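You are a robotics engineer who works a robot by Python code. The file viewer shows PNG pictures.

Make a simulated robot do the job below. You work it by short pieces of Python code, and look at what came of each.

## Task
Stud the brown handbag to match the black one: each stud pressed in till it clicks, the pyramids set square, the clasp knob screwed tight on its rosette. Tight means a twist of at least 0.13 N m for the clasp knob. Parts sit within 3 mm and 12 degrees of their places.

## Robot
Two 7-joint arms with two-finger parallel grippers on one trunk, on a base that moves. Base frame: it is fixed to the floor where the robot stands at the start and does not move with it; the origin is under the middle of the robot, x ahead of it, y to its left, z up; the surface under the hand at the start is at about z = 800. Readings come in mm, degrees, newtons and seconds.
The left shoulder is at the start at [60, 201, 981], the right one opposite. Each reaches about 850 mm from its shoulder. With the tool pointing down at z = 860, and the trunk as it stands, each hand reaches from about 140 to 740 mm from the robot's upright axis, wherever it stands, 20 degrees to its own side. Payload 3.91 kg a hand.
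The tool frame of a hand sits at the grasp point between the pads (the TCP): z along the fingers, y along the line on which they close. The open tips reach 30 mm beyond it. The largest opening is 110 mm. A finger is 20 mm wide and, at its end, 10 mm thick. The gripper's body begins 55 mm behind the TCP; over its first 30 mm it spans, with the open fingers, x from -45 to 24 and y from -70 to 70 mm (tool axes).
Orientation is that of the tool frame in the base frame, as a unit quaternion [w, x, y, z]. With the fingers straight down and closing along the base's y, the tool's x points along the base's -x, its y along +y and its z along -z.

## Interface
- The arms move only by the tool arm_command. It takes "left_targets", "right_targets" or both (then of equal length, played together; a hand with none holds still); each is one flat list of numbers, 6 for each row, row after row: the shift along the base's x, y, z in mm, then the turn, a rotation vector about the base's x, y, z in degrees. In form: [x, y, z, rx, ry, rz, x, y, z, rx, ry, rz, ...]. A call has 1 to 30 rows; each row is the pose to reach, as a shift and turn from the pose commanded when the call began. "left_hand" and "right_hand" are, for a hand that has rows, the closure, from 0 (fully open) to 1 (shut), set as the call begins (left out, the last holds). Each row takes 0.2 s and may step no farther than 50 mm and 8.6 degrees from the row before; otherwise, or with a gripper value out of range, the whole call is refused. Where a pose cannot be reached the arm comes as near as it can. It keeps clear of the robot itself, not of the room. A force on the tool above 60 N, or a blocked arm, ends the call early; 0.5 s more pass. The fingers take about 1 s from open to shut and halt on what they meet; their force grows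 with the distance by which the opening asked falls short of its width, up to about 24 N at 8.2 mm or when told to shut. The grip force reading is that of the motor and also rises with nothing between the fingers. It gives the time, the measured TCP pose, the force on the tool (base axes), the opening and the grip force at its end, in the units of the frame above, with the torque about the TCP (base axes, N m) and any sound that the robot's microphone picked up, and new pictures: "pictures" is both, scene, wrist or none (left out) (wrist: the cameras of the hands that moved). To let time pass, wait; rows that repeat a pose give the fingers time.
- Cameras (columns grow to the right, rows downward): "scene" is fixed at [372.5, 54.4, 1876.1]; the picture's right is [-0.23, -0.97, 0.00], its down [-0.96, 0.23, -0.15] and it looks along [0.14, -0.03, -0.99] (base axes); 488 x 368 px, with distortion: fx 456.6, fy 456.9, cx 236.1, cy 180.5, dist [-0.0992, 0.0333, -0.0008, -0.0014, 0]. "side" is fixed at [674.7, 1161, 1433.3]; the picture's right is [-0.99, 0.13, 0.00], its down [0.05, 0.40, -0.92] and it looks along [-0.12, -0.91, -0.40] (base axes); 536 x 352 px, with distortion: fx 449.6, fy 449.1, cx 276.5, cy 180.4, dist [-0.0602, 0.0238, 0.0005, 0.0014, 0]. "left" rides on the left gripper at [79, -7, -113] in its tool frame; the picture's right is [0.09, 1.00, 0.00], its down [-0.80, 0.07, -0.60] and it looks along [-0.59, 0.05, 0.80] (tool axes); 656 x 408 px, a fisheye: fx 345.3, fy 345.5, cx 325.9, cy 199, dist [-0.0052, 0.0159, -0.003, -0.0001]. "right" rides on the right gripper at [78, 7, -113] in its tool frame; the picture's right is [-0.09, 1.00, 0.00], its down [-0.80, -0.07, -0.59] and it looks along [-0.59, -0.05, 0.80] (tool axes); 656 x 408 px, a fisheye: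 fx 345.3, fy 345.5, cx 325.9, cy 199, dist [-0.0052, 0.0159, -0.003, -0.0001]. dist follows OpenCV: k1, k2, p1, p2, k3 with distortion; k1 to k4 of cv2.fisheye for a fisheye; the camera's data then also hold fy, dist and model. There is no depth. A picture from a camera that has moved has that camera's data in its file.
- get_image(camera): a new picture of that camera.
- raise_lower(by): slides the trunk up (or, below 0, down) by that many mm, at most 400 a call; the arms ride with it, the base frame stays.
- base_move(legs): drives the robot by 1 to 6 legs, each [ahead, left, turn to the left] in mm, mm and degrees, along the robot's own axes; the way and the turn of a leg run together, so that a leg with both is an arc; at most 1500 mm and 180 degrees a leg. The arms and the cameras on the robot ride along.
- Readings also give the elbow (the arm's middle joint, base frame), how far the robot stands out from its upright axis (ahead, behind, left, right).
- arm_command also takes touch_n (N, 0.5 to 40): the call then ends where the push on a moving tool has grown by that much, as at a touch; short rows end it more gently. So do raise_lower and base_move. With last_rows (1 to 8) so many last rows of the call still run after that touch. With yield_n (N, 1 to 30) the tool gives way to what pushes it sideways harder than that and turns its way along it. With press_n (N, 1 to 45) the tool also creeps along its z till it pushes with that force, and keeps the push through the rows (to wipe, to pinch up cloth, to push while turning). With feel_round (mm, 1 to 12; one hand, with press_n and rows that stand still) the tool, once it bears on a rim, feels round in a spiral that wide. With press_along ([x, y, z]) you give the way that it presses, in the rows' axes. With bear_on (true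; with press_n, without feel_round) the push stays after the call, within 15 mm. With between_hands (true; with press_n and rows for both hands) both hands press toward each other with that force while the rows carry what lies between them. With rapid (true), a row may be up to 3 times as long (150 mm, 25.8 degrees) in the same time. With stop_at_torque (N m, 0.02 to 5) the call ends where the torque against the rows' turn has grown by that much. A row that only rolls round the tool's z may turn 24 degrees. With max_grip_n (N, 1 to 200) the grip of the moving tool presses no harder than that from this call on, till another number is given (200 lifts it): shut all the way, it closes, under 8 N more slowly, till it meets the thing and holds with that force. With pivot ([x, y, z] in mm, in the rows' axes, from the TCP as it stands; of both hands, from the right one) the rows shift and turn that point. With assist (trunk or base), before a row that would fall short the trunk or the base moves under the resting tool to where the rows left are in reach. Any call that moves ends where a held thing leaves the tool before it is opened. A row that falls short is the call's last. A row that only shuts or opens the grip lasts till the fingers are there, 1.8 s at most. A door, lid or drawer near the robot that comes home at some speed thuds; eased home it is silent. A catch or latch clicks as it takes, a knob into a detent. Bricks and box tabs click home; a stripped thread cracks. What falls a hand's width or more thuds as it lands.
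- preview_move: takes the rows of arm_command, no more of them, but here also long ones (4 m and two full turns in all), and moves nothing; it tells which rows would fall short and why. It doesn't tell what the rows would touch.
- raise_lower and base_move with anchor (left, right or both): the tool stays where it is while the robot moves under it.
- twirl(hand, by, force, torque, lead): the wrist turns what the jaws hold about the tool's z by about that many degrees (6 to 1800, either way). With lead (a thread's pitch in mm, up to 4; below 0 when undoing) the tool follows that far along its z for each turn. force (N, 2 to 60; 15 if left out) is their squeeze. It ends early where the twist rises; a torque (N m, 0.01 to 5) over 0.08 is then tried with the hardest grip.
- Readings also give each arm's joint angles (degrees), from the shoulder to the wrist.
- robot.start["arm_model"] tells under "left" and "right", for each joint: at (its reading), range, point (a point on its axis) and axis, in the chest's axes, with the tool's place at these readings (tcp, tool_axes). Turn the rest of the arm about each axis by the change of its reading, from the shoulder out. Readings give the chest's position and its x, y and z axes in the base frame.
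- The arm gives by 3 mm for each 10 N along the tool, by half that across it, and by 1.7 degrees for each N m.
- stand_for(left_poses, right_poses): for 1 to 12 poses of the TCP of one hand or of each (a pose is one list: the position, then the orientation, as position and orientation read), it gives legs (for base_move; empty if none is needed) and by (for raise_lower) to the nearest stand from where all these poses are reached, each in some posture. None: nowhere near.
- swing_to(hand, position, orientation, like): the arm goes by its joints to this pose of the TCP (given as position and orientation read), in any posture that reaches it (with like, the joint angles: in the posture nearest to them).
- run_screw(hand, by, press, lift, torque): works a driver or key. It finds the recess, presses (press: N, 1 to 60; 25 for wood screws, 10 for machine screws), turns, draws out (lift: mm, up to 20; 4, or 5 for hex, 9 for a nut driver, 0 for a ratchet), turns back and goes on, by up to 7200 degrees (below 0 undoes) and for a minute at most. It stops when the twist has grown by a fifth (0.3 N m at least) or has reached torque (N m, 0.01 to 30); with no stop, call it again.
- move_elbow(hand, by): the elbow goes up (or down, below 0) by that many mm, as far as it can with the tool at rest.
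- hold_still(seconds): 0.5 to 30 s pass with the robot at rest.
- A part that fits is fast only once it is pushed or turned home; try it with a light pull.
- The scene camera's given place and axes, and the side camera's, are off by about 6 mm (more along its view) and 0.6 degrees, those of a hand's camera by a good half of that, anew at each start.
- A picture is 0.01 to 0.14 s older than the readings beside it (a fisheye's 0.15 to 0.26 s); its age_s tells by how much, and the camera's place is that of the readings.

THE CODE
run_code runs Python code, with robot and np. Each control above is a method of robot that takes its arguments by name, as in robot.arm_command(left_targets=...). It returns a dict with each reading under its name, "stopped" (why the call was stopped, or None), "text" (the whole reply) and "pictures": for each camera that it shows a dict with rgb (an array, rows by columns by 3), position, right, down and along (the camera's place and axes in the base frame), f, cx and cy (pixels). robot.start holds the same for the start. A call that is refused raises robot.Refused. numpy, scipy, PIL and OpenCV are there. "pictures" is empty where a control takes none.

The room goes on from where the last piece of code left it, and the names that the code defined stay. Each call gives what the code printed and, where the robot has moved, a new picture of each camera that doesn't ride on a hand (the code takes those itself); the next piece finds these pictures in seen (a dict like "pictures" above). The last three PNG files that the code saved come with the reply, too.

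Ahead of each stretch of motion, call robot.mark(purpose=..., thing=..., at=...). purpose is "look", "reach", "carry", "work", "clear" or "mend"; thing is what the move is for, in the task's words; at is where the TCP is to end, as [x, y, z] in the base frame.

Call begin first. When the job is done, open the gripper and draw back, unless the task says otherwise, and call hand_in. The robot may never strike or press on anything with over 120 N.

Request:
begin()

```text
The code runs in /workdir/runs/start0.
time: 0.0
left_position: [440.6, 65.2, 1113.4]
left_orientation: [-0.001, 0.0, 1.0, 0.0]
left_wrist_force: [-0.7, 0.2, 0.3]
left_torque: [0.0, 0.01, -0.01]
left_width: 110.2
left_finger_force: 0.2
left_joint angles: [-33.9, 24.7, -1.7, 71.9, -16.2, 94.2, 32.6]
left_elbow: [179.7, 233.3, 1294.8]
right_position: [358.5, -264.4, 1064.0]
right_orientation: [-0.001, 0.0, 1.0, 0.0]
right_wrist_force: [-0.1, -0.4, 0.7]
right_torque: [0.0, 0.02, 0.0]
right_width: 110.2
right_finger_force: 0.0
right_joint angles: [-12.1, -1.6, -4.4, 100.0, -20.1, 84.8, 10.0]
right_elbow: [49.1, -318.2, 1298.5]
trunk travel left (down, up): [-425.0, 165.0]
robot x, y, heading: [-1.1, 1.4, -0.0]
stands out: [493.0, 287.0, 308.0, 386.0]
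chest position: [-0.1, -0.4, 980.7]
chest axes: [[1.0, 0.0, -0.0014], [0.0, 1.0, 0.0005], [0.0014, -0.0005, 1.0]]
at 0 s; pictures: scene, side
```

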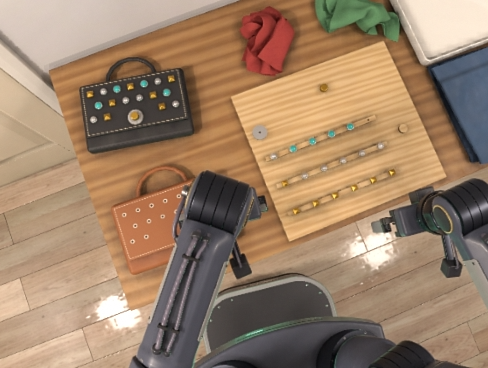

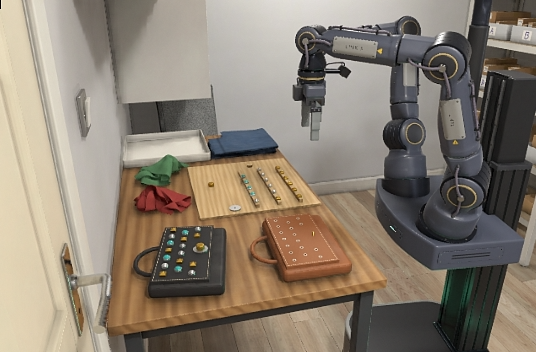

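```python
import cv2, json
from PIL import Image
print(robot.start.keys())
print(robot.start['arm_model'])
def save(p, name, scale=2, crop=None):
    im = p['rgb'] if isinstance(p, dict) else p
    if crop: im = im[crop[1]:crop[3], crop[0]:crop[2]]
    im = cv2.resize(np.ascontiguousarray(im), None, fx=scale, fy=scale, interpolation=cv2.INTER_CUBIC)
    Image.fromarray(im).save(name)
P0={}
for c in ['scene','side','left','right']:
    r = robot.get_image(camera=c)
    P0[c]=r['pictures'][c]
    print(c, {k:v for k,v in P0[c].items() if k!='rgb'})
save(P0['scene'],'scene.png',3)
save(P0['left'],'left.png',2)
save(P0['right'],'right.png',2)
```

```text
dict_keys(['stopped', 'text', 'time', 'left_position', 'left_orientation', 'left_wrist_force', 'left_torque', 'left_width', 'left_finger_force', 'left_joint angles', 'left_elbow', 'right_position', 'right_orientation', 'right_wrist_force', 'right_torque', 'right_width', 'right_finger_force', 'right_joint angles', 'right_elbow', 'trunk travel left (down, up)', 'robot x, y, heading', 'stands out', 'chest position', 'chest axes', 'pictures', 'arm_model'])
{'left': {'at': [-33.87, 24.67, -1.71, 71.94, -16.2, 94.21, 32.59], 'range': [[-129.0, 129.0], [-84.0, 118.0], [-147.0, 147.0], [2.0, 152.0], [-164.0, 164.0], [-115.0, 115.0], [-172.0, 172.0]], 'point': [[58.9, 146.6, -151.0], [58.6, 201.9, 0.2], [93.7, 211.4, 94.9], [175.4, 233.5, 315.8], [259.2, 179.9, 323.3], [437.5, 65.9, 339.3], [437.6, 65.9, 269.3]], 'axis': [[-0.0013, 0.3434, 0.9392], [0.5577, 0.7798, -0.2843], [-0.3453, -0.0935, -0.9338], [0.535, 0.7979, -0.2777], [-0.8401, 0.5372, -0.0751], [0.5387, 0.8425, 0.0006], [-0.0017, 0.0004, 1.0]], 'slides': [False, False, False, False, False, False, False], 'tcp': [437.8, 65.8, 134.3], 'tool_axes': [[-1.0, 0.0, -0.0017], [0.0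, 1.0, -0.0004], [0.0017, -0.0004, -1.0]]}, 'right': {'at': [-12.05, -1.63, -4.4, 99.97, -20.07, 84.76, 10.05], 'range': [[-129.0, 129.0], [-84.0, 118.0], [-147.0, 147.0], [2.0, 152.0], [-164.0, 164.0], [-115.0, 115.0], [-172.0, 172.0]], 'point': [[58.9, -145.8, -150.8], [58.6, -200.9, 0.4], [55.7, -236.2, 95.4], [48.8, -318.5, 317.1], [146.7, -301.2, 308.2], [354.8, -264.3, 289.2], [354.9, -264.3, 219.2]], 'axis': [[0.0013, 0.3424, -0.9396], [-0.2093, 0.9188, 0.3346], [-0.0292, -0.3479, 0.9371], [-0.1336, 0.9304, 0.3413], [0.9807, 0.1738, -0.0897], [-0.1745, 0.9847, -0.0006], [0.0017, -0.0003, -1.0]], 'slides': [False, False, False, False, False, False, False], 'tcp': [355.1, -264.4, 84.2], 'tool_axes': [[-1.0, -0.0001, -0.0017], [-0.0001, 1.0, -0.0003], [0.0017, -0.0003, -1.0]]}}
scene {'position': array([ 372.5,   54.4, 1876.1]), 'right': array([-0.234 , -0.9722,  0.    ]), 'down': array([-0.9615,  0.2314, -0.1484]), 'along': array([ 0.1442, -0.0347, -0.9889]), 'f': 456.6, 'cx': 236.1, 'cy': 180.5, 'fy': 456.9, 'dist': array([-0.0992,  0.0333, -0.0008, -0.0014,  0.    ]), 'model': 'radial', 'age_s': 0.035}
side {'position': array([ 674.7, 1161. , 1433.3]), 'right': array([-0.9912,  0.1325,  0.    ]), 'down': array([ 0.0531,  0.3968, -0.9164]), 'along': array([-0.1215, -0.9083, -0.4003]), 'f': 449.6, 'cx': 276.5, 'cy': 180.4, 'fy': 449.1, 'dist': array([-0.0602,  0.0238,  0.0005,  0.0014,  0.    ]), 'model': 'radial', 'age_s': 0.051}
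left {'position': array([ 361.7,   57.9, 1227.6]), 'right': array([-8.94e-02,  9.96e-01,  2.00e-04]), 'down': array([0.801 , 0.0719, 0.5943]), 'along': array([ 0.592 ,  0.0533, -0.8042]), 'f': 345.3, 'cx': 325.9, 'cy': 199.0, 'fy': 345.5, 'dist': array([-0.0052,  0.0159, -0.003 , -0.0001]), 'model': 'fisheye', 'age_s': 0.198}
right {'position': array([ 279.5, -258.2, 1177.1]), 'right': array([0.0882, 0.9961, 0.0025]), 'down': array([ 0.8018, -0.0725,  0.5932]), 'along': array([ 0.591 , -0.0504, -0.8051]), 'f': 345.3, 'cx': 325.9, 'cy': 199.0, 'fy': 345.5, 'dist': array([-0.0052,  0.0159, -0.003 , -0.0001]), 'model': 'fisheye', 'age_s': 0.236}
at 0 s; pictures: scene.png, left.png, right.png
```

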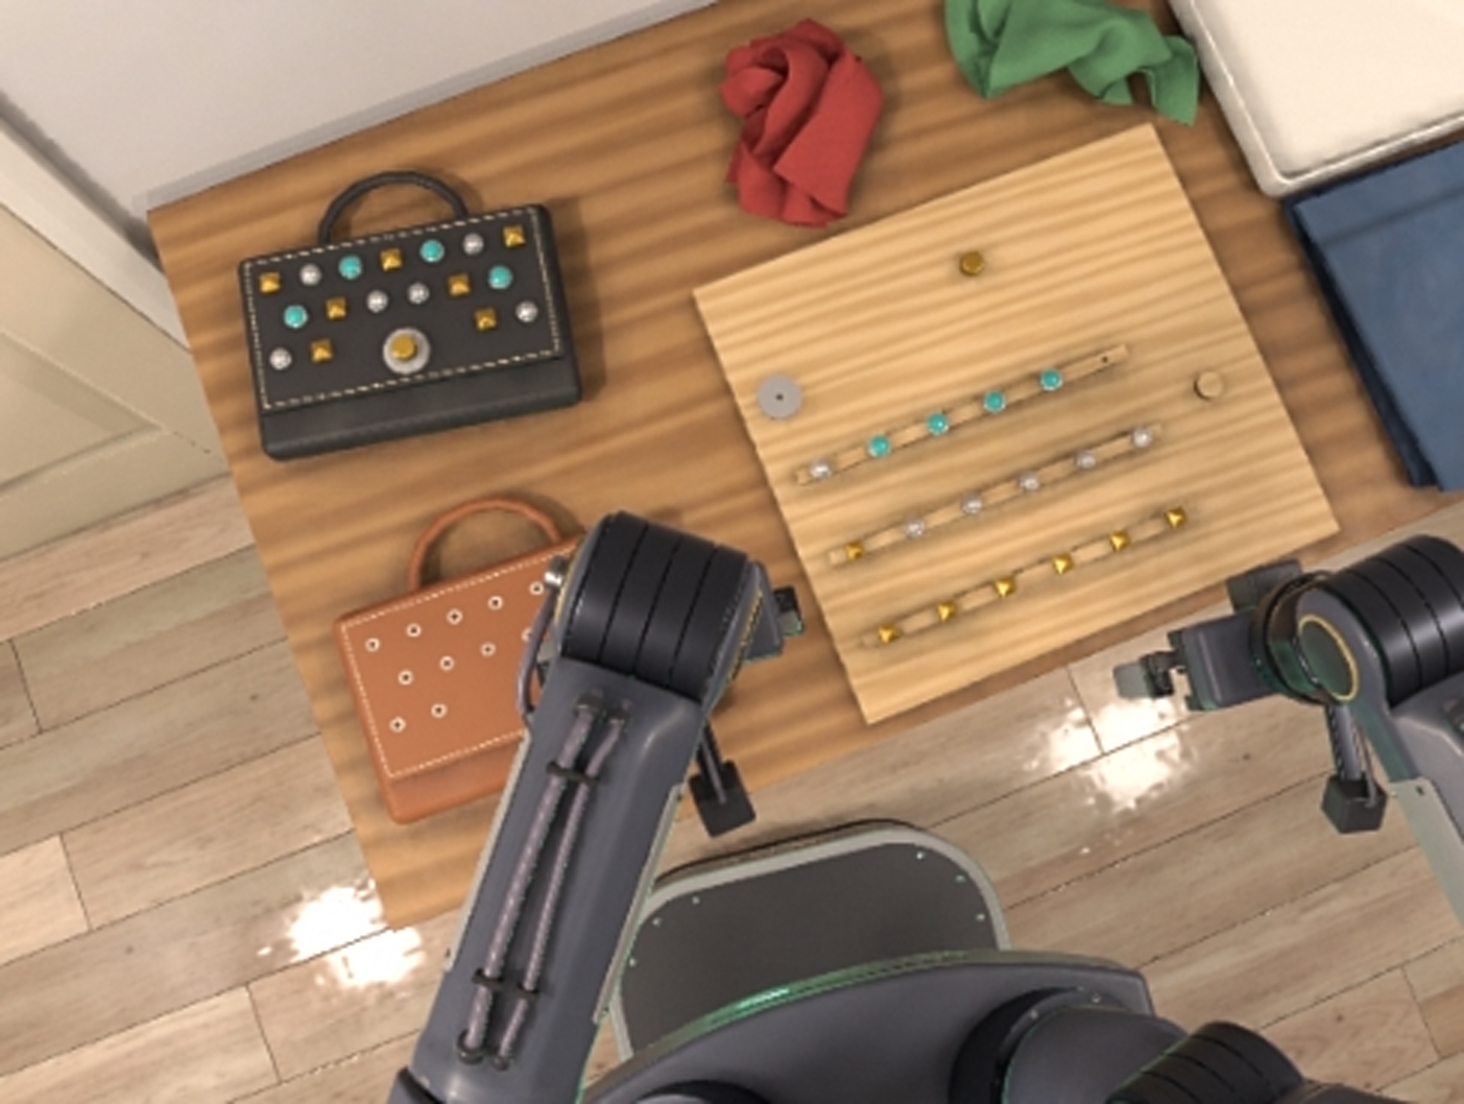

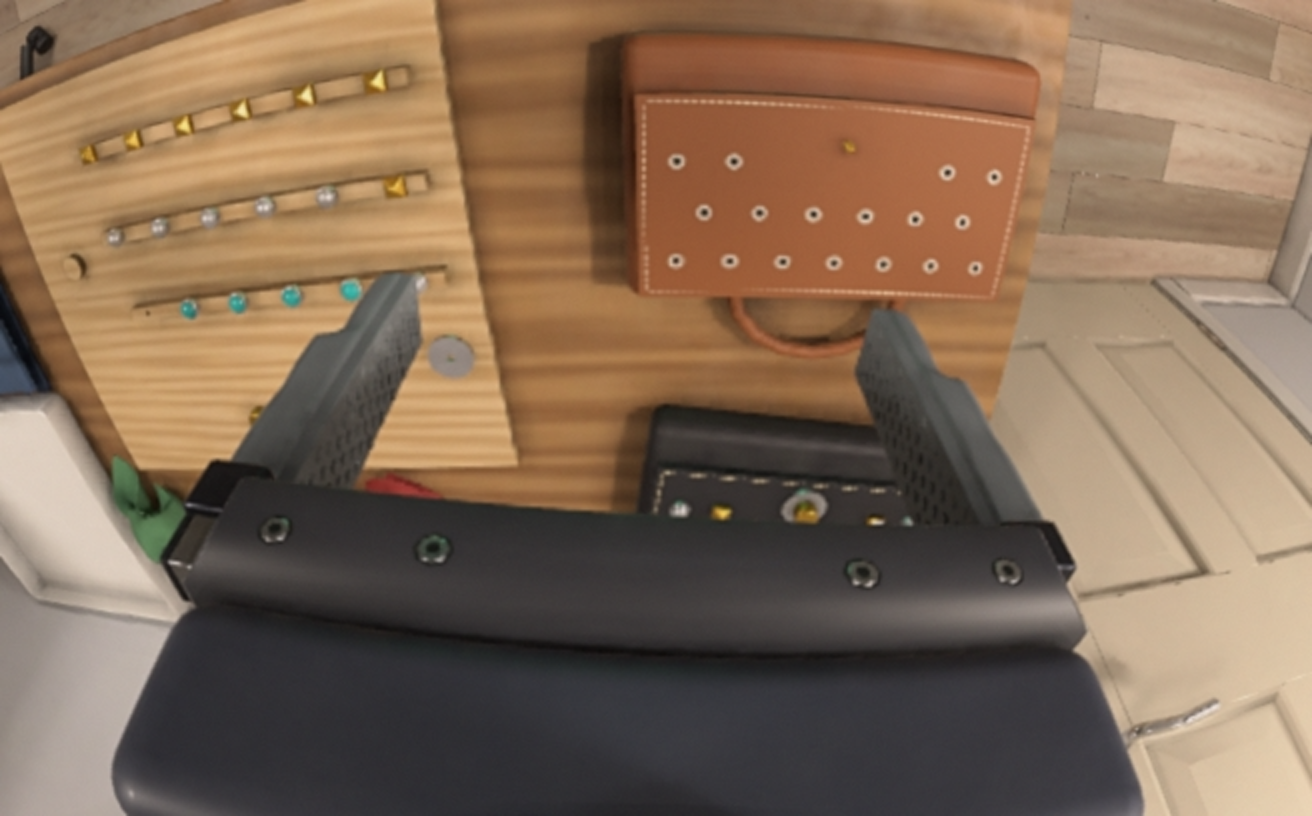

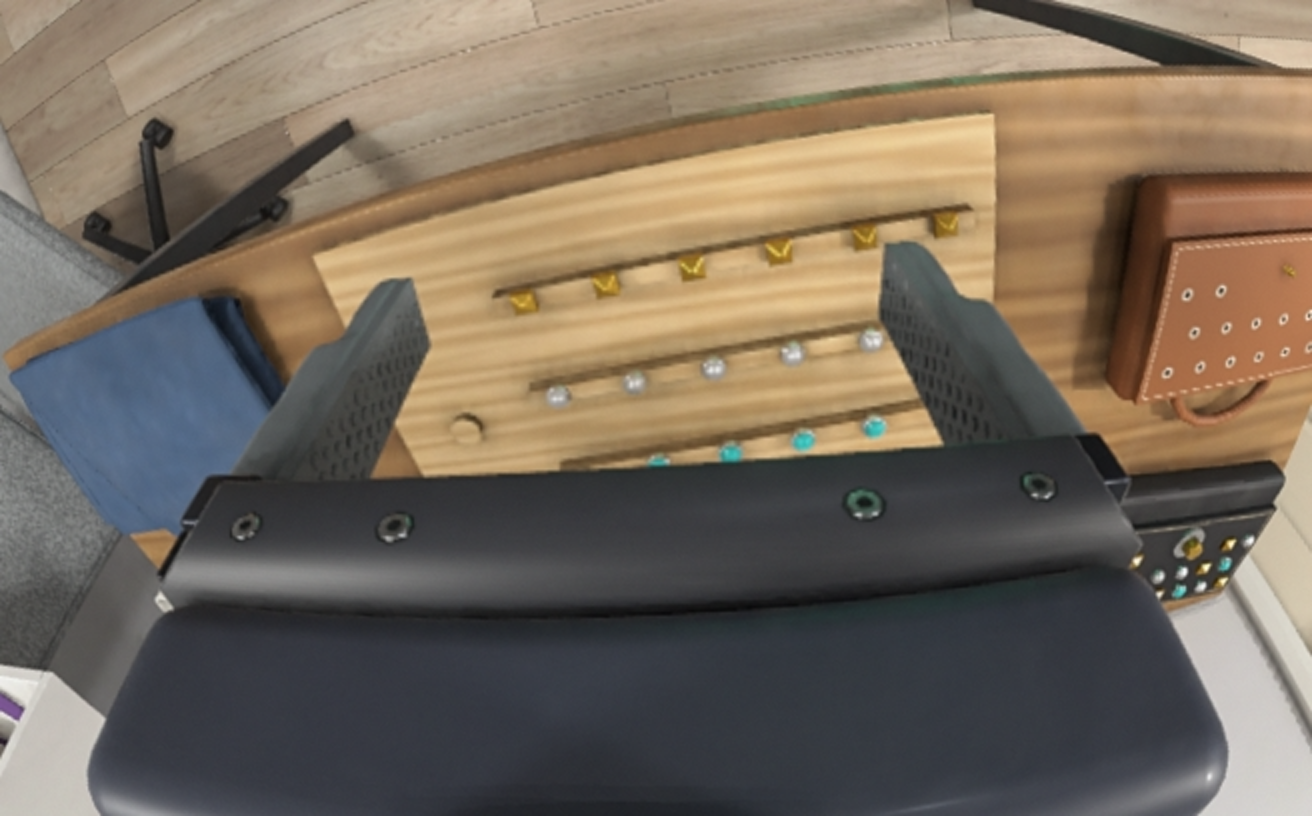

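```python
save(P0['scene'],'a.png',9,(70,50,205,160))
save(P0['side'],'b.png',5,(120,140,380,310))
save(P0['left'],'c.png',4,(0,0,280,250))
```

```text
at 0 s; pictures: a.png, b.png, c.png
```

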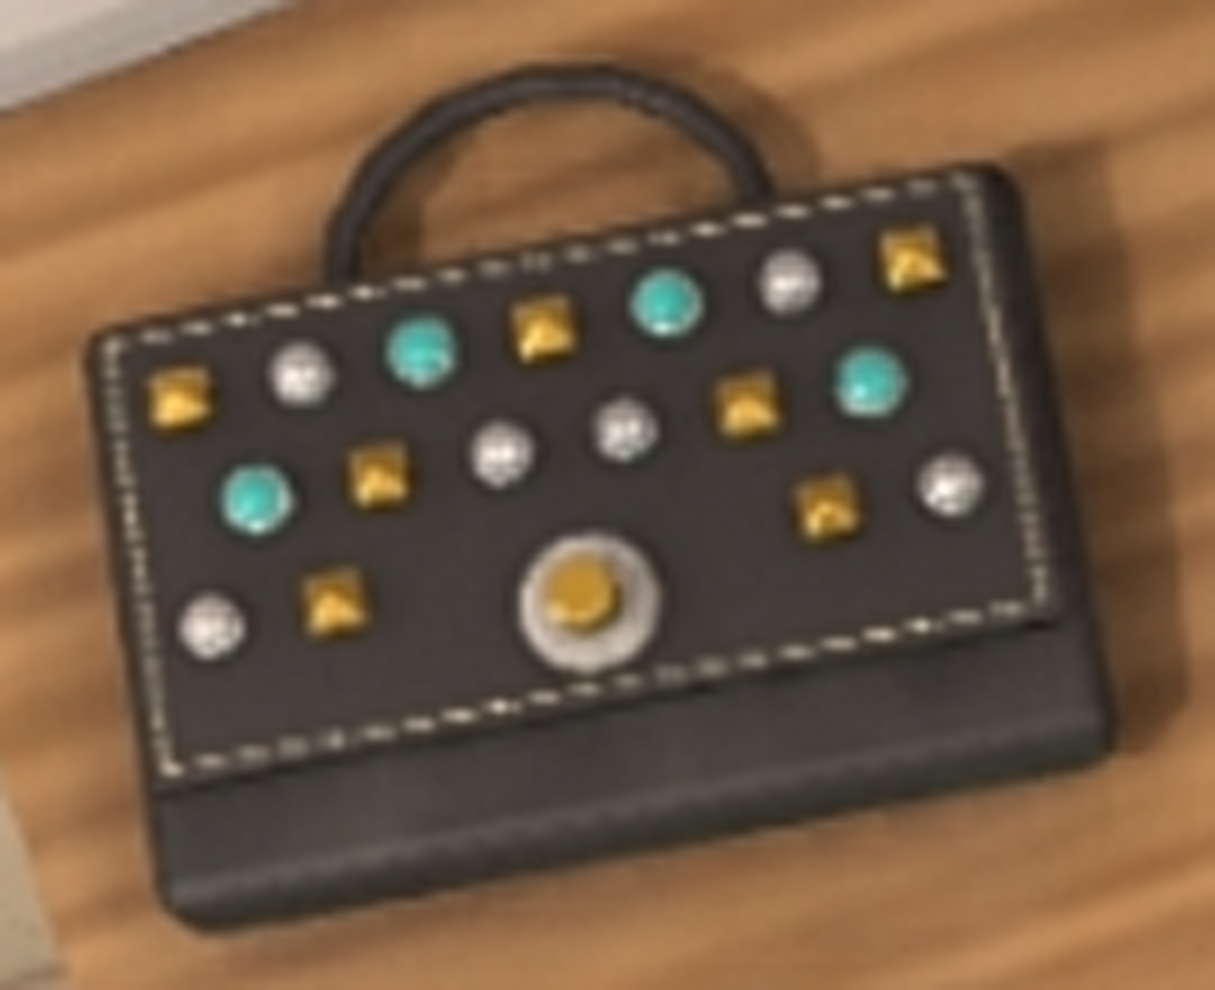

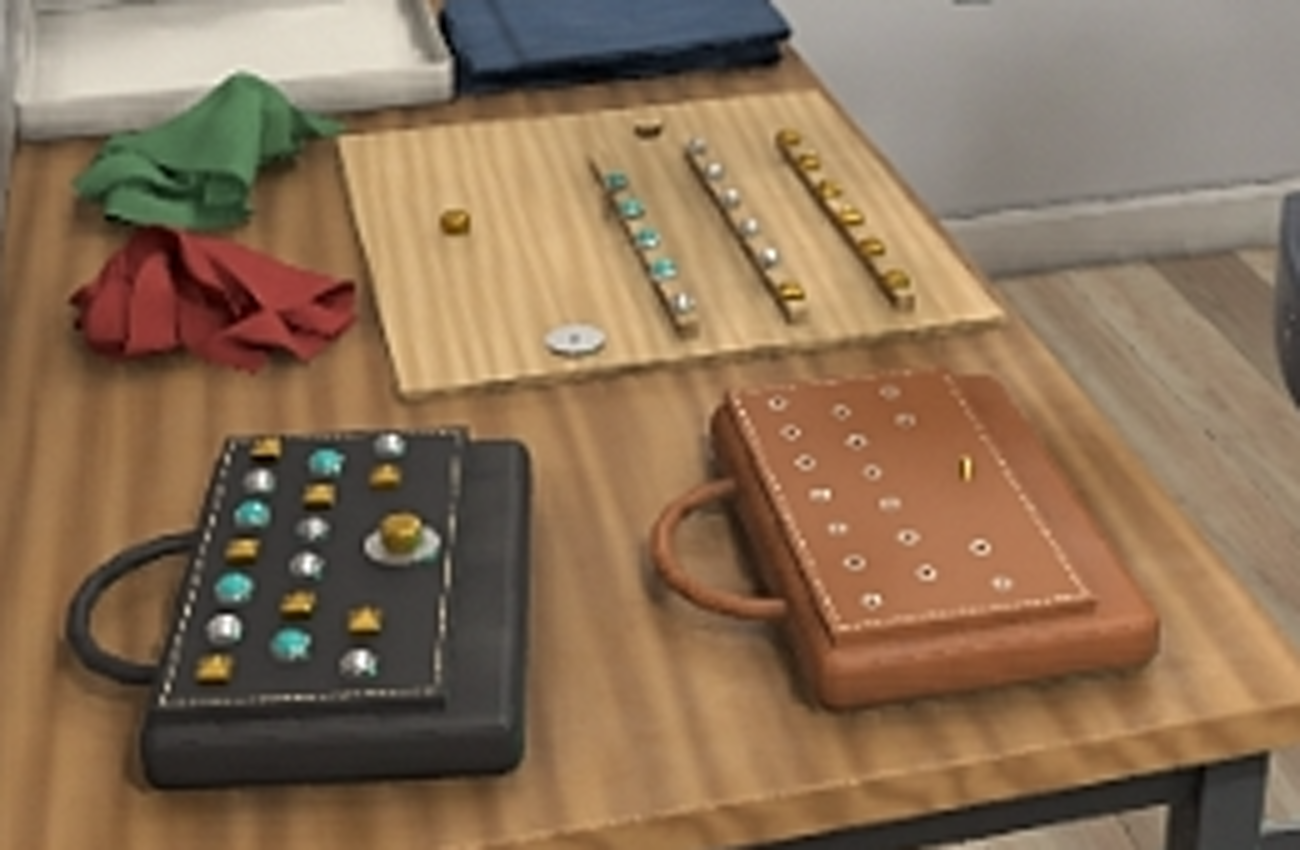

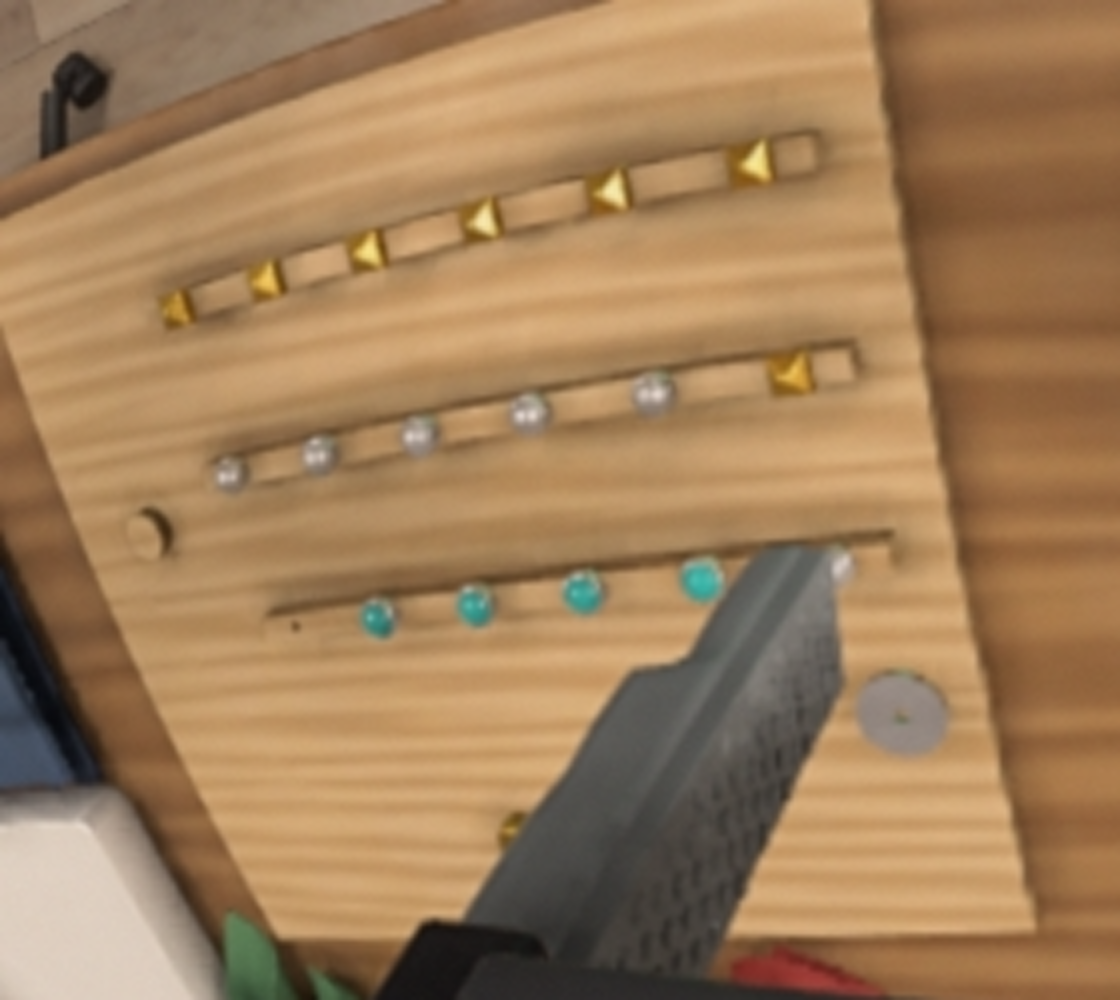

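```python
save(P0['left'],'a.png',6,(300,5,530,190))
save(P0['right'],'b.png',5,(210,70,510,250))
save(P0['scene'],'c.png',8,(240,70,420,230))
```

```text
at 0 s; pictures: a.png, b.png, c.png
```

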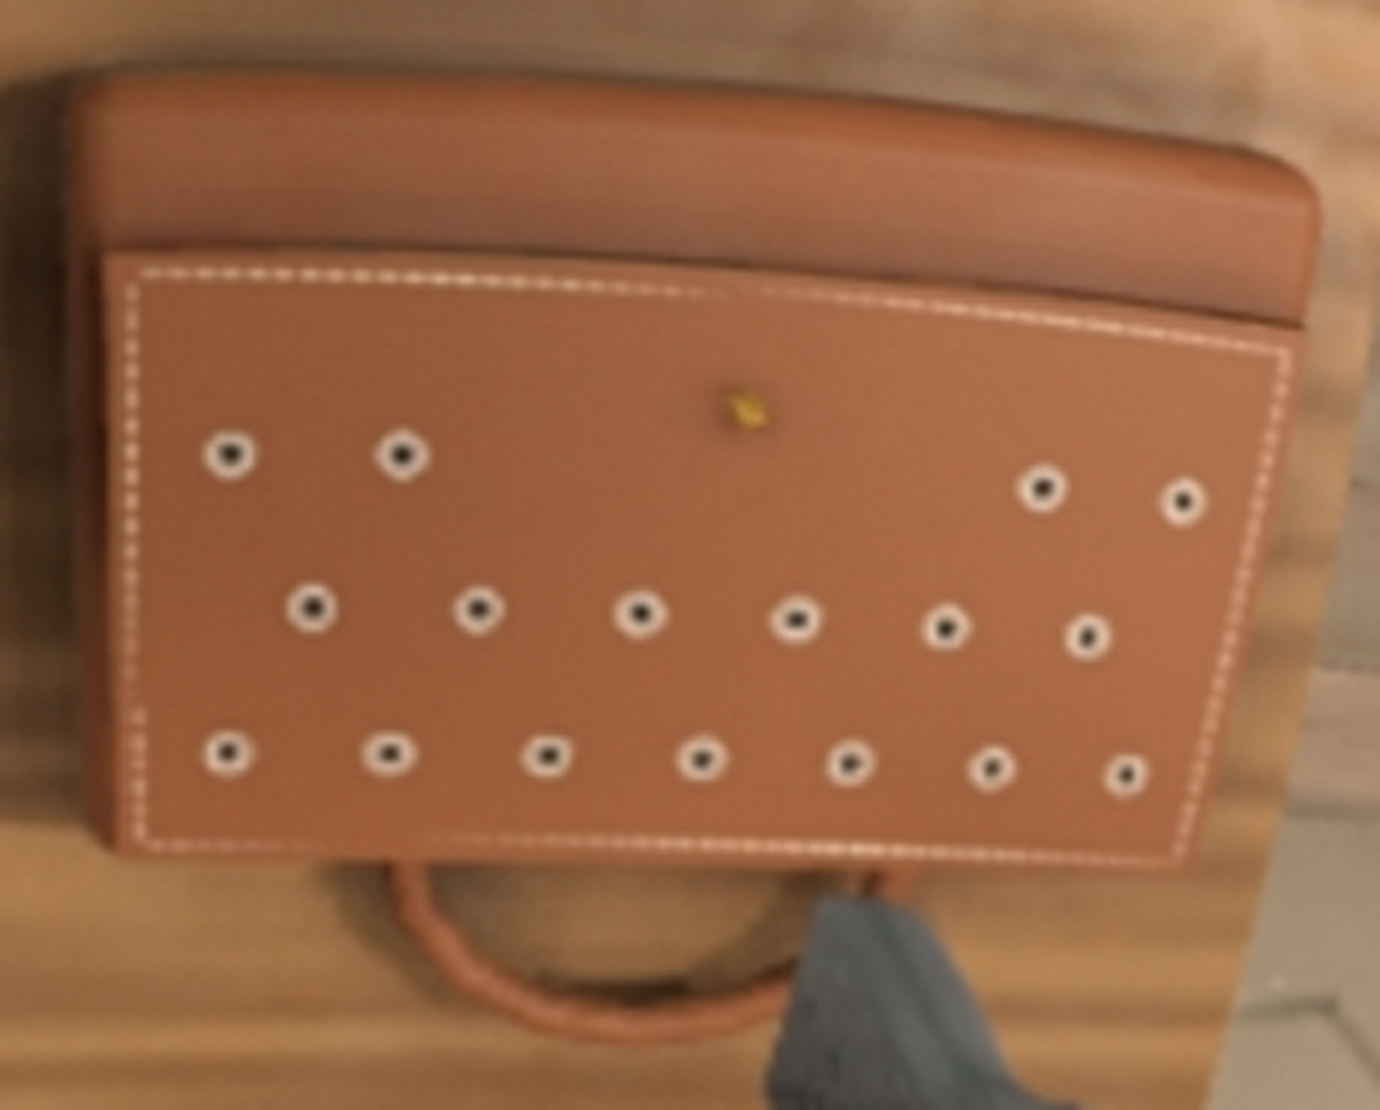

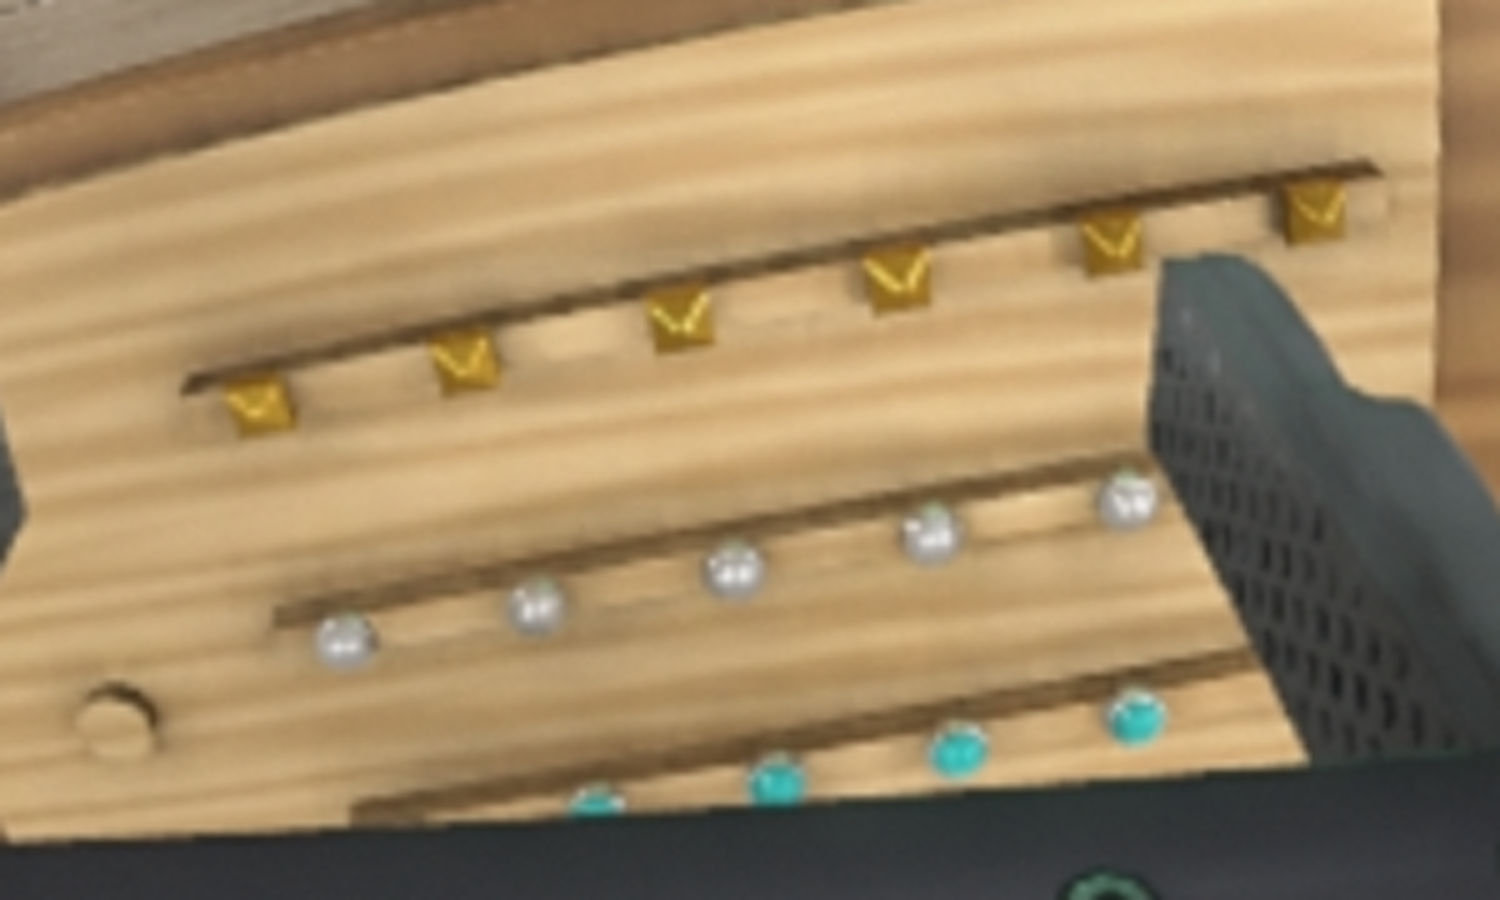

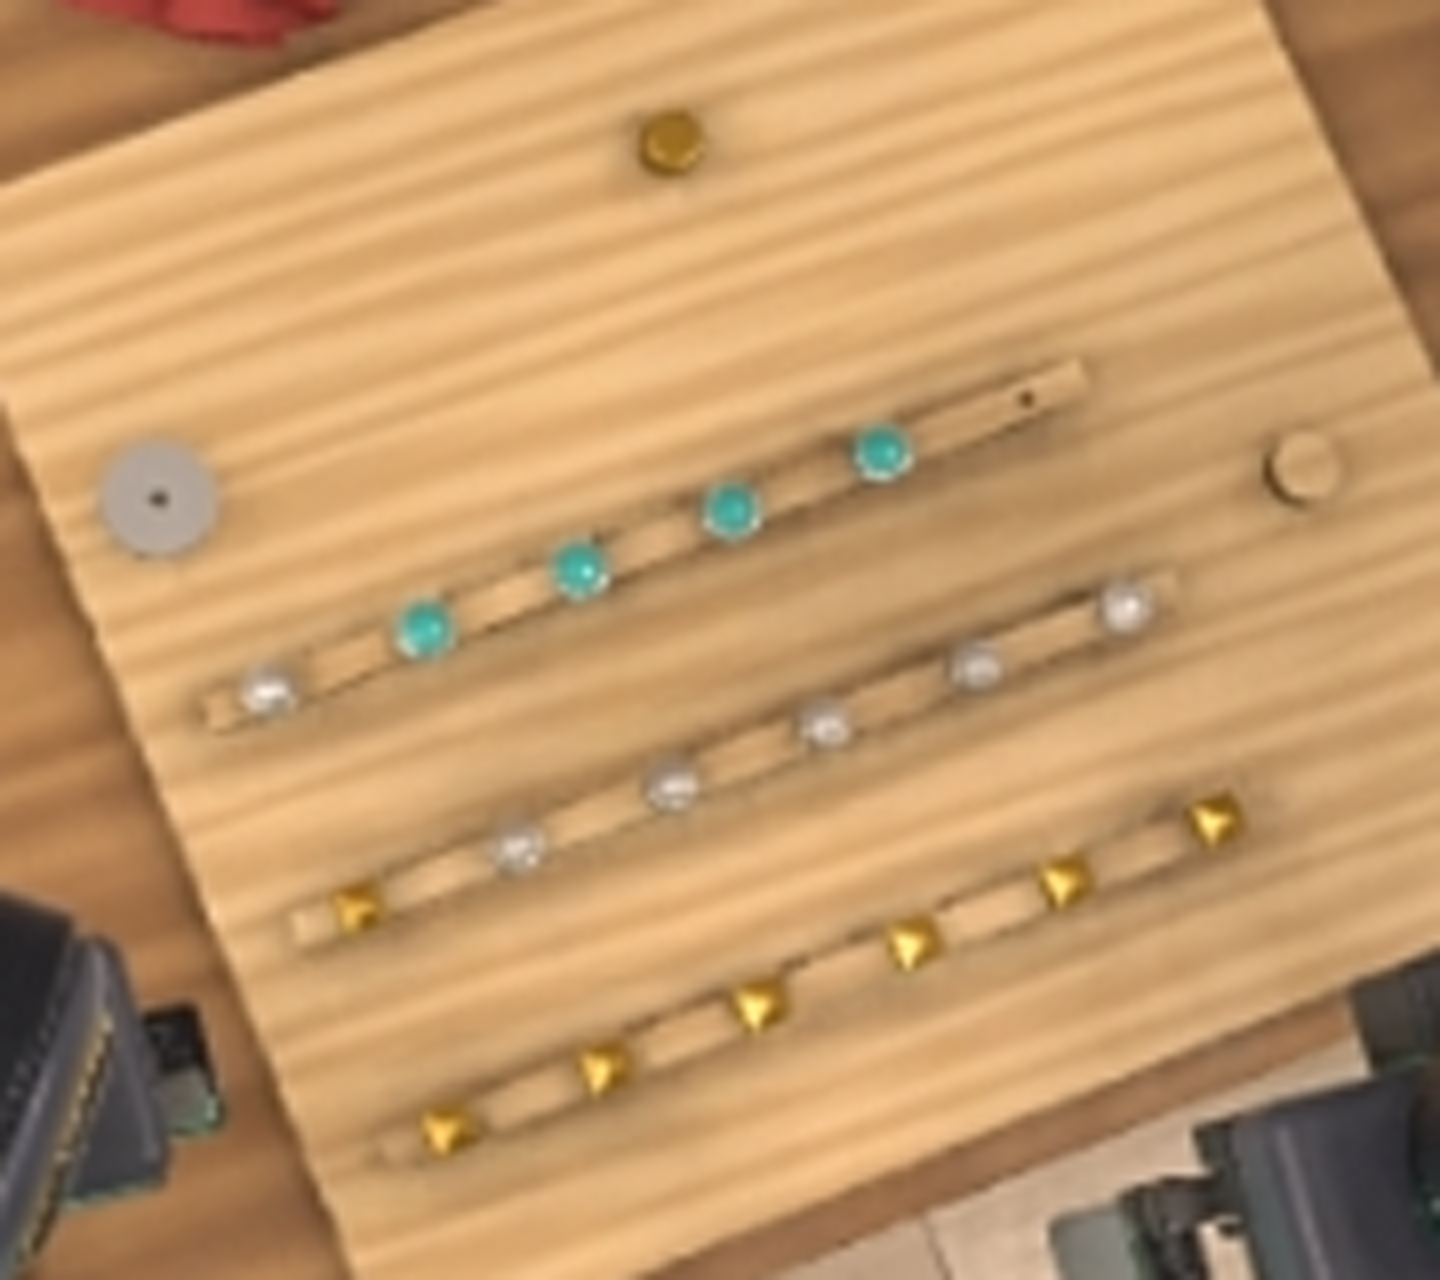

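```python
from scipy.spatial.transform import Rotation as Rot
from scipy.optimize import least_squares
def camR(p): 
    R=np.array([p['right'],p['down'],p['along']],float)
    u,s,vt=np.linalg.svd(R); return u@vt
def proj_c(Xc,p):
    Xc=np.atleast_2d(Xc); d=p['dist']
    if p['model']=='fisheye':
        r=np.hypot(Xc[:,0],Xc[:,1]); th=np.arctan2(r,Xc[:,2])
        td=th*(1+d[0]*th**2+d[1]*th**4+d[2]*th**6+d[3]*th**8)
        s=td/np.maximum(r,1e-9)
        return np.c_[p['f']*Xc[:,0]*s+p['cx'],p['fy']*Xc[:,1]*s+p['cy']]
    x=Xc[:,0]/Xc[:,2]; y=Xc[:,1]/Xc[:,2]; r2=x*x+y*y
    k=1+d[0]*r2+d[1]*r2**2+d[4]*r2**3
    xd=x*k+2*d[2]*x*y+d[3]*(r2+2*x*x); yd=y*k+d[2]*(r2+2*y*y)+2*d[3]*x*y
    return np.c_[p['f']*xd+p['cx'],p['fy']*yd+p['cy']]
def proj(X,p):
    return proj_c((np.atleast_2d(X)-p['position'])@camR(p).T,p)
def ray_c(uv,p):
    uv=np.atleast_2d(np.array(uv,float)); K=np.array([[p['f'],0,p['cx']],[0,p['fy'],p['cy']],[0,0,1]])
    if p['model']=='fisheye':
        x=(uv[:,0]-p['cx'])/p['f']; y=(uv[:,1]-p['cy'])/p['fy']; td=np.hypot(x,y); th=td.copy(); d=p['dist']
        for i in range(20): th=td/(1+d[0]*th**2+d[1]*th**4+d[2]*th**6+d[3]*th**8)
        s=np.sin(th)/np.maximum(td,1e-9)
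        return np.c_[x*s,y*s,np.cos(th)]
    n=cv2.undistortPoints(uv[:,None,:],K,np.array(p['dist']))[:,0,:]
    v=np.c_[n,np.ones(len(n))]; return v/np.linalg.norm(v,axis=1)[:,None]
def ray(uv,p): return ray_c(uv,p)@camR(p)
def onz(uv,p,z):
    d=ray(uv,p); t=(z-p['position'][2])/d[:,2]; return p['position']+d*t[:,None]
def tri(obs):
    A=np.zeros((3,3)); b=np.zeros(3)
    for uv,p in obs:
        d=ray(uv,p)[0]; M=np.eye(3)-np.outer(d,d); A+=M; b+=M@p['position']
    return np.linalg.solve(A,b)
def un(pts,scale,x0,y0):
    pts=np.array(pts,float); return (pts+0.5)/scale-0.5+np.array([x0,y0])
np.set_printoptions(precision=2,suppress=True,linewidth=160)
# eyelets, ordered: row A (handle side) from -y to +y, row B, row C
eyeL=un([(228,752),(389,753),(548,755),(702,759),(850,763),(991,768),(1126,775),
 (313,607),(479,609),(640,613),(797,620),(946,628),(1088,637),
 (231,454),(402,454),(1042,488),(1183,500)],6,300,5)
eyeS=un([(778,402),(791,432),(805,462),(820,494),(837,528),(854,563),(871,600),
 (841,411),(856,441),(872,471),(890,503),(908,537),(926,572),
 (890,392),(905,420),(980,547),(1002,582)],5,120,140)
for a,b in zip(eyeL,eyeS): print(tri([(a,P0['left']),(b,P0['side'])]))
stSc=un([(447,1128),(603,1067),(759,1005),(913,943),(1065,881),(1215,819),
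 (358,907),(517,847),(673,786),(826,726),(976,666),(1126,607),
 (267,691),(425,629),(580,569),(732,510),(882,452)],8,240,70)
stL=un([(752,163),(608,191),(481,220),(367,250),(266,280),(176,309),
 (790,373),(654,394),(529,414),(420,436),(320,455),(229,474),
 (835,565),(702,580),(583,592),(475,606),(378,618)],4,0,0)
stR=un([(1315,212),(1112,243),(897,279),(680,320),(465,362),(260,405),
 (0,0),(1128,500),(932,535),(735,570),(537,606),(345,640),(0,0),(1135,717),(958,750),(777,782),(0,0)],5,210,70)
for i in range(17):
    o=[(stSc[i],P0['scene']),(stL[i],P0['left'])]
    if i not in(6,12,16): 
        o2=[(stR[i],P0['right']),(stL[i],P0['left'])]
        print(i,tri(o),tri(o2))
    else: print(i,tri(o))
```

```text
[536.67  88.71 843.85]
[533.97 121.5  843.14]
[530.92 154.3  843.23]
[527.9  187.09 843.14]
[524.45 219.9  842.9 ]
[521.15 252.51 842.91]
[518.17 285.45 843.06]
[503.92 102.07 842.97]
[500.96 134.97 842.53]
[497.77 167.52 842.75]
[494.37 200.47 843.05]
[491.2  233.23 843.  ]
[488.15 265.92 843.29]
[473.88  82.86 842.24]
[470.94 115.27 842.02]
[457.9  246.53 842.57]
[454.23 279.08 843.1 ]
0 [428.49 -92.92 852.28] [ 434.64 -100.66  822.55]
1 [ 435.35 -141.22  848.51] [ 441.46 -150.68  822.37]
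2 [ 442.62 -190.68  843.05] [ 448.79 -200.84  820.52]
3 [ 449.79 -239.88  840.07] [ 456.1  -251.04  819.53]
4 [ 457.04 -289.01  838.03] [ 463.52 -301.8   817.96]
5 [ 464.25 -338.03  836.93] [ 470.78 -352.74  816.83]
6 [492.88 -83.4  856.17]
7 [ 500.84 -132.29  850.2 ] [ 511.39 -141.23  822.04]
8 [ 508.52 -181.74  845.57] [ 518.42 -191.49  821.43]
9 [ 516.37 -230.65  841.91] [ 526.36 -241.24  819.63]
10 [ 523.5  -279.59  839.74] [ 533.44 -291.99  818.62]
11 [ 530.15 -328.55  839.28] [ 540.08 -343.11  818.32]
12 [558.49 -74.27 853.8 ]
13 [ 566.76 -123.    850.94] [ 581.17 -132.06  822.4 ]
14 [ 574.98 -172.09  846.33] [ 588.18 -181.79  821.89]
15 [ 582.64 -220.51  844.41] [ 595.97 -231.96  820.88]
16 [ 590.15 -269.3   842.01]
at 0 s; pictures: none, as the robot has not moved
```

```python
# bag-frame layout: u along row (towards +y), v towards the handle (+x)
def eye_uv(p=33.,q=30.):
    return np.array([( (i-3)*p, q) for i in range(7)]+[((i-2.5)*p,0) for i in range(6)]+[(k*p,-q) for k in(-3,-2,2,3)])
def place(uv,o,a,z):
    c,s=np.cos(np.radians(a)),np.sin(np.radians(a))
    return np.c_[o[0]+uv[:,1]*c-uv[:,0]*s, o[1]+uv[:,1]*s+uv[:,0]*c, np.full(len(uv),z)]
def rack_uv(p=50.,q=70.):
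    return np.array([(-(i%6)*p,(i//6)*q) for i in range(17)])
def pert(p,d):
    q=dict(p); R=Rot.from_rotvec(np.radians(d[3:6])).as_matrix()
    q['position']=p['position']+d[:3]
    for k in('right','down','along'): q[k]=R@p[k]
    return q
eyeSc_idx=[6,5,4,3,2,12,11,10,16,15]
eyeSc=un([(373,644),(414,630),(454,617),(495,603),(537,589),(406,677),(447,663),(488,649),(397,724),(438,710)],3,0,0)
eyeR_idx=[13,14,7,8,9,10,0,1,2,3,4]
eyeR=un([(1187,294),(1221,290),(1194,332),(1226,328),(1256,323),(1284,319),(1167,372),(1200,367),(1230,362),(1259,357),(1285,352)],2,0,0)
stSd=un([(897,280),(871,247),(850,217),(829,189),(808,162),(789,137),(791,291),(769,256),(749,226),(731,197),(714,171),(697,147),(683,302),(664,268),(646,238),(630,208),(615,181)],5,120,140)
def res(x):
    cams={c:pert(P0[c],x[12+6*i:18+6*i]) for i,c in enumerate(['scene','side','left','right'])}
    E=place(eye_uv(x[4],x[5]),x[:2],x[2],x[3]); S=place(rack_uv(x[10],x[11]),x[6:8],x[8],x[9])
    r=[(proj(E,cams['left'])-eyeL)/.3,(proj(E,cams['side'])-eyeS)/.4,(proj(E[eyeSc_idx],cams['scene'])-eyeSc)/.4,(proj(E[eyeR_idx],cams['right'])-eyeR)/.5,
       (proj(S,cams['scene'])-stSc)/.4,(proj(S,cams['side'])-stSd)/.6,(proj(S,cams['left'])-stL)/.6]
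    ii=[i for i in range(17) if i not in(6,12,16)]
    r.append((proj(S[ii],cams['right'])-stR[ii])/.6)
    r=[a.ravel() for a in r]
    r.append(x[12:]/np.array([4,4,6,.4,.4,.4]*2+[2,2,3,.25,.25,.25]*2))
    return np.concatenate(r)
x0=np.r_[496,184,5.5,843,33,30,435,-100,8,820,50,70,np.zeros(24)]
s=least_squares(res,x0); X0=s.x
print(s.cost,len(s.fun)); print(X0[:12]); print(X0[12:].reshape(4,6))
print(np.sqrt(np.diag(np.linalg.inv(s.jac.T@s.jac)))[:12])
C0={c:pert(P0[c],X0[12+6*i:18+6*i]) for i,c in enumerate(['scene','side','left','right'])}
print('rosette',tri([(un([(159,498)],8,240,70)[0],C0['scene']),(un([(575,339)],5,120,140)[0],C0['side']),(un([(902,714)],4,0,0)[0],C0['left'])]))
print('knob',tri([(un([(673,141)],8,240,70)[0],C0['scene']),(un([(455,217)],5,120,140)[0],C0['side'])]))
print('puck',tri([(un([(1307,466)],8,240,70)[0],C0['scene']),(un([(113,728)],5,210,70)[0],C0['right']),(un([(146,535)],4,0,0)[0],C0['left'])]))
print('post top',tri([(un([(965,458)],5,120,140)[0],C0['side']),(un([(752,413)],6,300,5)[0],C0['left'])]))
print('board corners',tri([(un([(869,723)],3,0,0)[0],C0['scene']),(un([(1003,317)],5,120,140)[0],C0['side']),(un([(993,114)],2,0,0)[0],C0['right'])]),
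 tri([(un([(694,291)],3,0,0)[0],C0['scene']),(un([(402,393)],5,120,140)[0],C0['side']),(un([(518,463)],2,0,0)[0],C0['left'])]))
print('table',onz(un([(388,930),(150,210),(1464,500)],3,0,0),C0['scene'],800))
print('base front',onz(un([(660,885),(880,820),(1000,920)],3,0,0),C0['scene'],300))
print('chest front',onz(un([(700,1000),(950,955),(1140,970)],3,0,0),C0['scene'],830))
```

```text
24.71235769303284 264
[ 491.64  182.66    5.4   843.32   32.89   31.86  431.3  -102.46    7.73  823.07   49.96   69.76]
[[ 3.1  -0.39  5.19 -0.06 -0.16 -0.11]
 [ 1.57 -0.84  0.94 -0.    0.2  -0.12]
 [-3.6  -0.2   0.08  0.03  0.38 -0.25]
 [ 2.44  0.5  -1.61 -0.38 -0.    0.27]]
[1.76 1.74 0.15 2.55 0.14 0.16 1.71 1.6  0.15 2.74 0.23 0.32]
rosette [636.34 -67.59 810.54]
knob [ 708.2  -248.52  816.74]
puck [ 564.61 -412.84  813.47]
post top [446.73 177.36 853.71]
board corners [367.93 -72.3  806.8 ] [740.56 -21.45 805.09]
table [[ 299.84  327.97  800.  ]
 [ 924.24  407.32  800.  ]
 [ 423.18 -601.25  800.  ]]
base front [[ 242.78  142.9   300.  ]
 [ 253.94 -117.42  300.  ]
 [ 111.81 -222.3   300.  ]]
chest front [[ 197.71  103.74  830.  ]
 [ 184.51  -86.35  830.  ]
 [ 137.44 -223.88  830.  ]]
at 0 s; pictures: none, as the robot has not moved
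```

```python
R0=np.array([[-1,0,0],[0,1,0],[0,0,-1.]])
def Ryaw(a): return Rot.from_euler('z',a,degrees=True).as_matrix()@R0
def quat(R):
    q=Rot.from_matrix(R).as_quat(); return [float(q[3]),float(q[0]),float(q[1]),float(q[2])]
def Rq(q): return Rot.from_quat([q[1],q[2],q[3],q[0]]).as_matrix()
E0=place(eye_uv(X0[4],X0[5]),X0[:2],X0[2],X0[3]); S0=place(rack_uv(X0[10],X0[11]),X0[6:8],X0[8],X0[9])
print(E0[[0,6,13,16]],S0[[0,5,12,16]])
poses=[[*map(float,E0[i,:2]),z]+quat(Ryaw(5.4)) for i in(6,16) for z in (873,930)]+[[*map(float,S0[i,:2]),848]+quat(Ryaw(7.7)) for i in(0,5,16)]+[[708,-248,836]+quat(Ryaw(7)),[708,-248,920]+quat(Ryaw(7)),[636,-68,836]+quat(Ryaw(7))]
print(robot.stand_for(right_poses=poses)['text'])
for a in (15,20,25,30):
    sh=Rot.from_euler('z',a,degrees=True).apply([58.6,-201,981])
    print(a,sh,[round(float(np.linalg.norm(np.array(p[:3])+[0,0,205]-sh))) for p in poses])
m=robot.start['arm_model']['right']['point']; print(np.linalg.norm(np.subtract(m[3],m[1])),np.linalg.norm(np.subtract(m[5],m[3])))
save(P0['side'],'a.png',3)
```

```text
[[532.64  87.42 843.32]
 [514.09 283.89 843.32]
 [469.2   81.43 843.32]
 [450.64 277.9  843.32]] [[ 431.3  -102.46  823.07]
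 [ 464.91 -350.01  823.07]
 [ 569.55  -83.69  823.07]
 [ 596.43 -281.73  823.07]]
legs: [[75.0, 75.0, 0.0], [0.0, 0.0, 30.0]]
by: 100.0
15 [ 108.63 -178.98  981.  ] [623, 634, 579, 591, 339, 402, 504, 606, 620, 542]
20 [ 123.81 -168.84  981.  ] [606, 617, 562, 575, 323, 393, 491, 593, 607, 525]
25 [ 138.06 -157.4   981.  ] [588, 600, 545, 558, 307, 386, 480, 580, 595, 509]
30 [ 151.25 -144.77  981.  ] [570, 582, 527, 540, 292, 382, 471, 569, 584, 494]
337.9714337040929 312.0129003743275
at 0 s; pictures: scene, side, a.png
```

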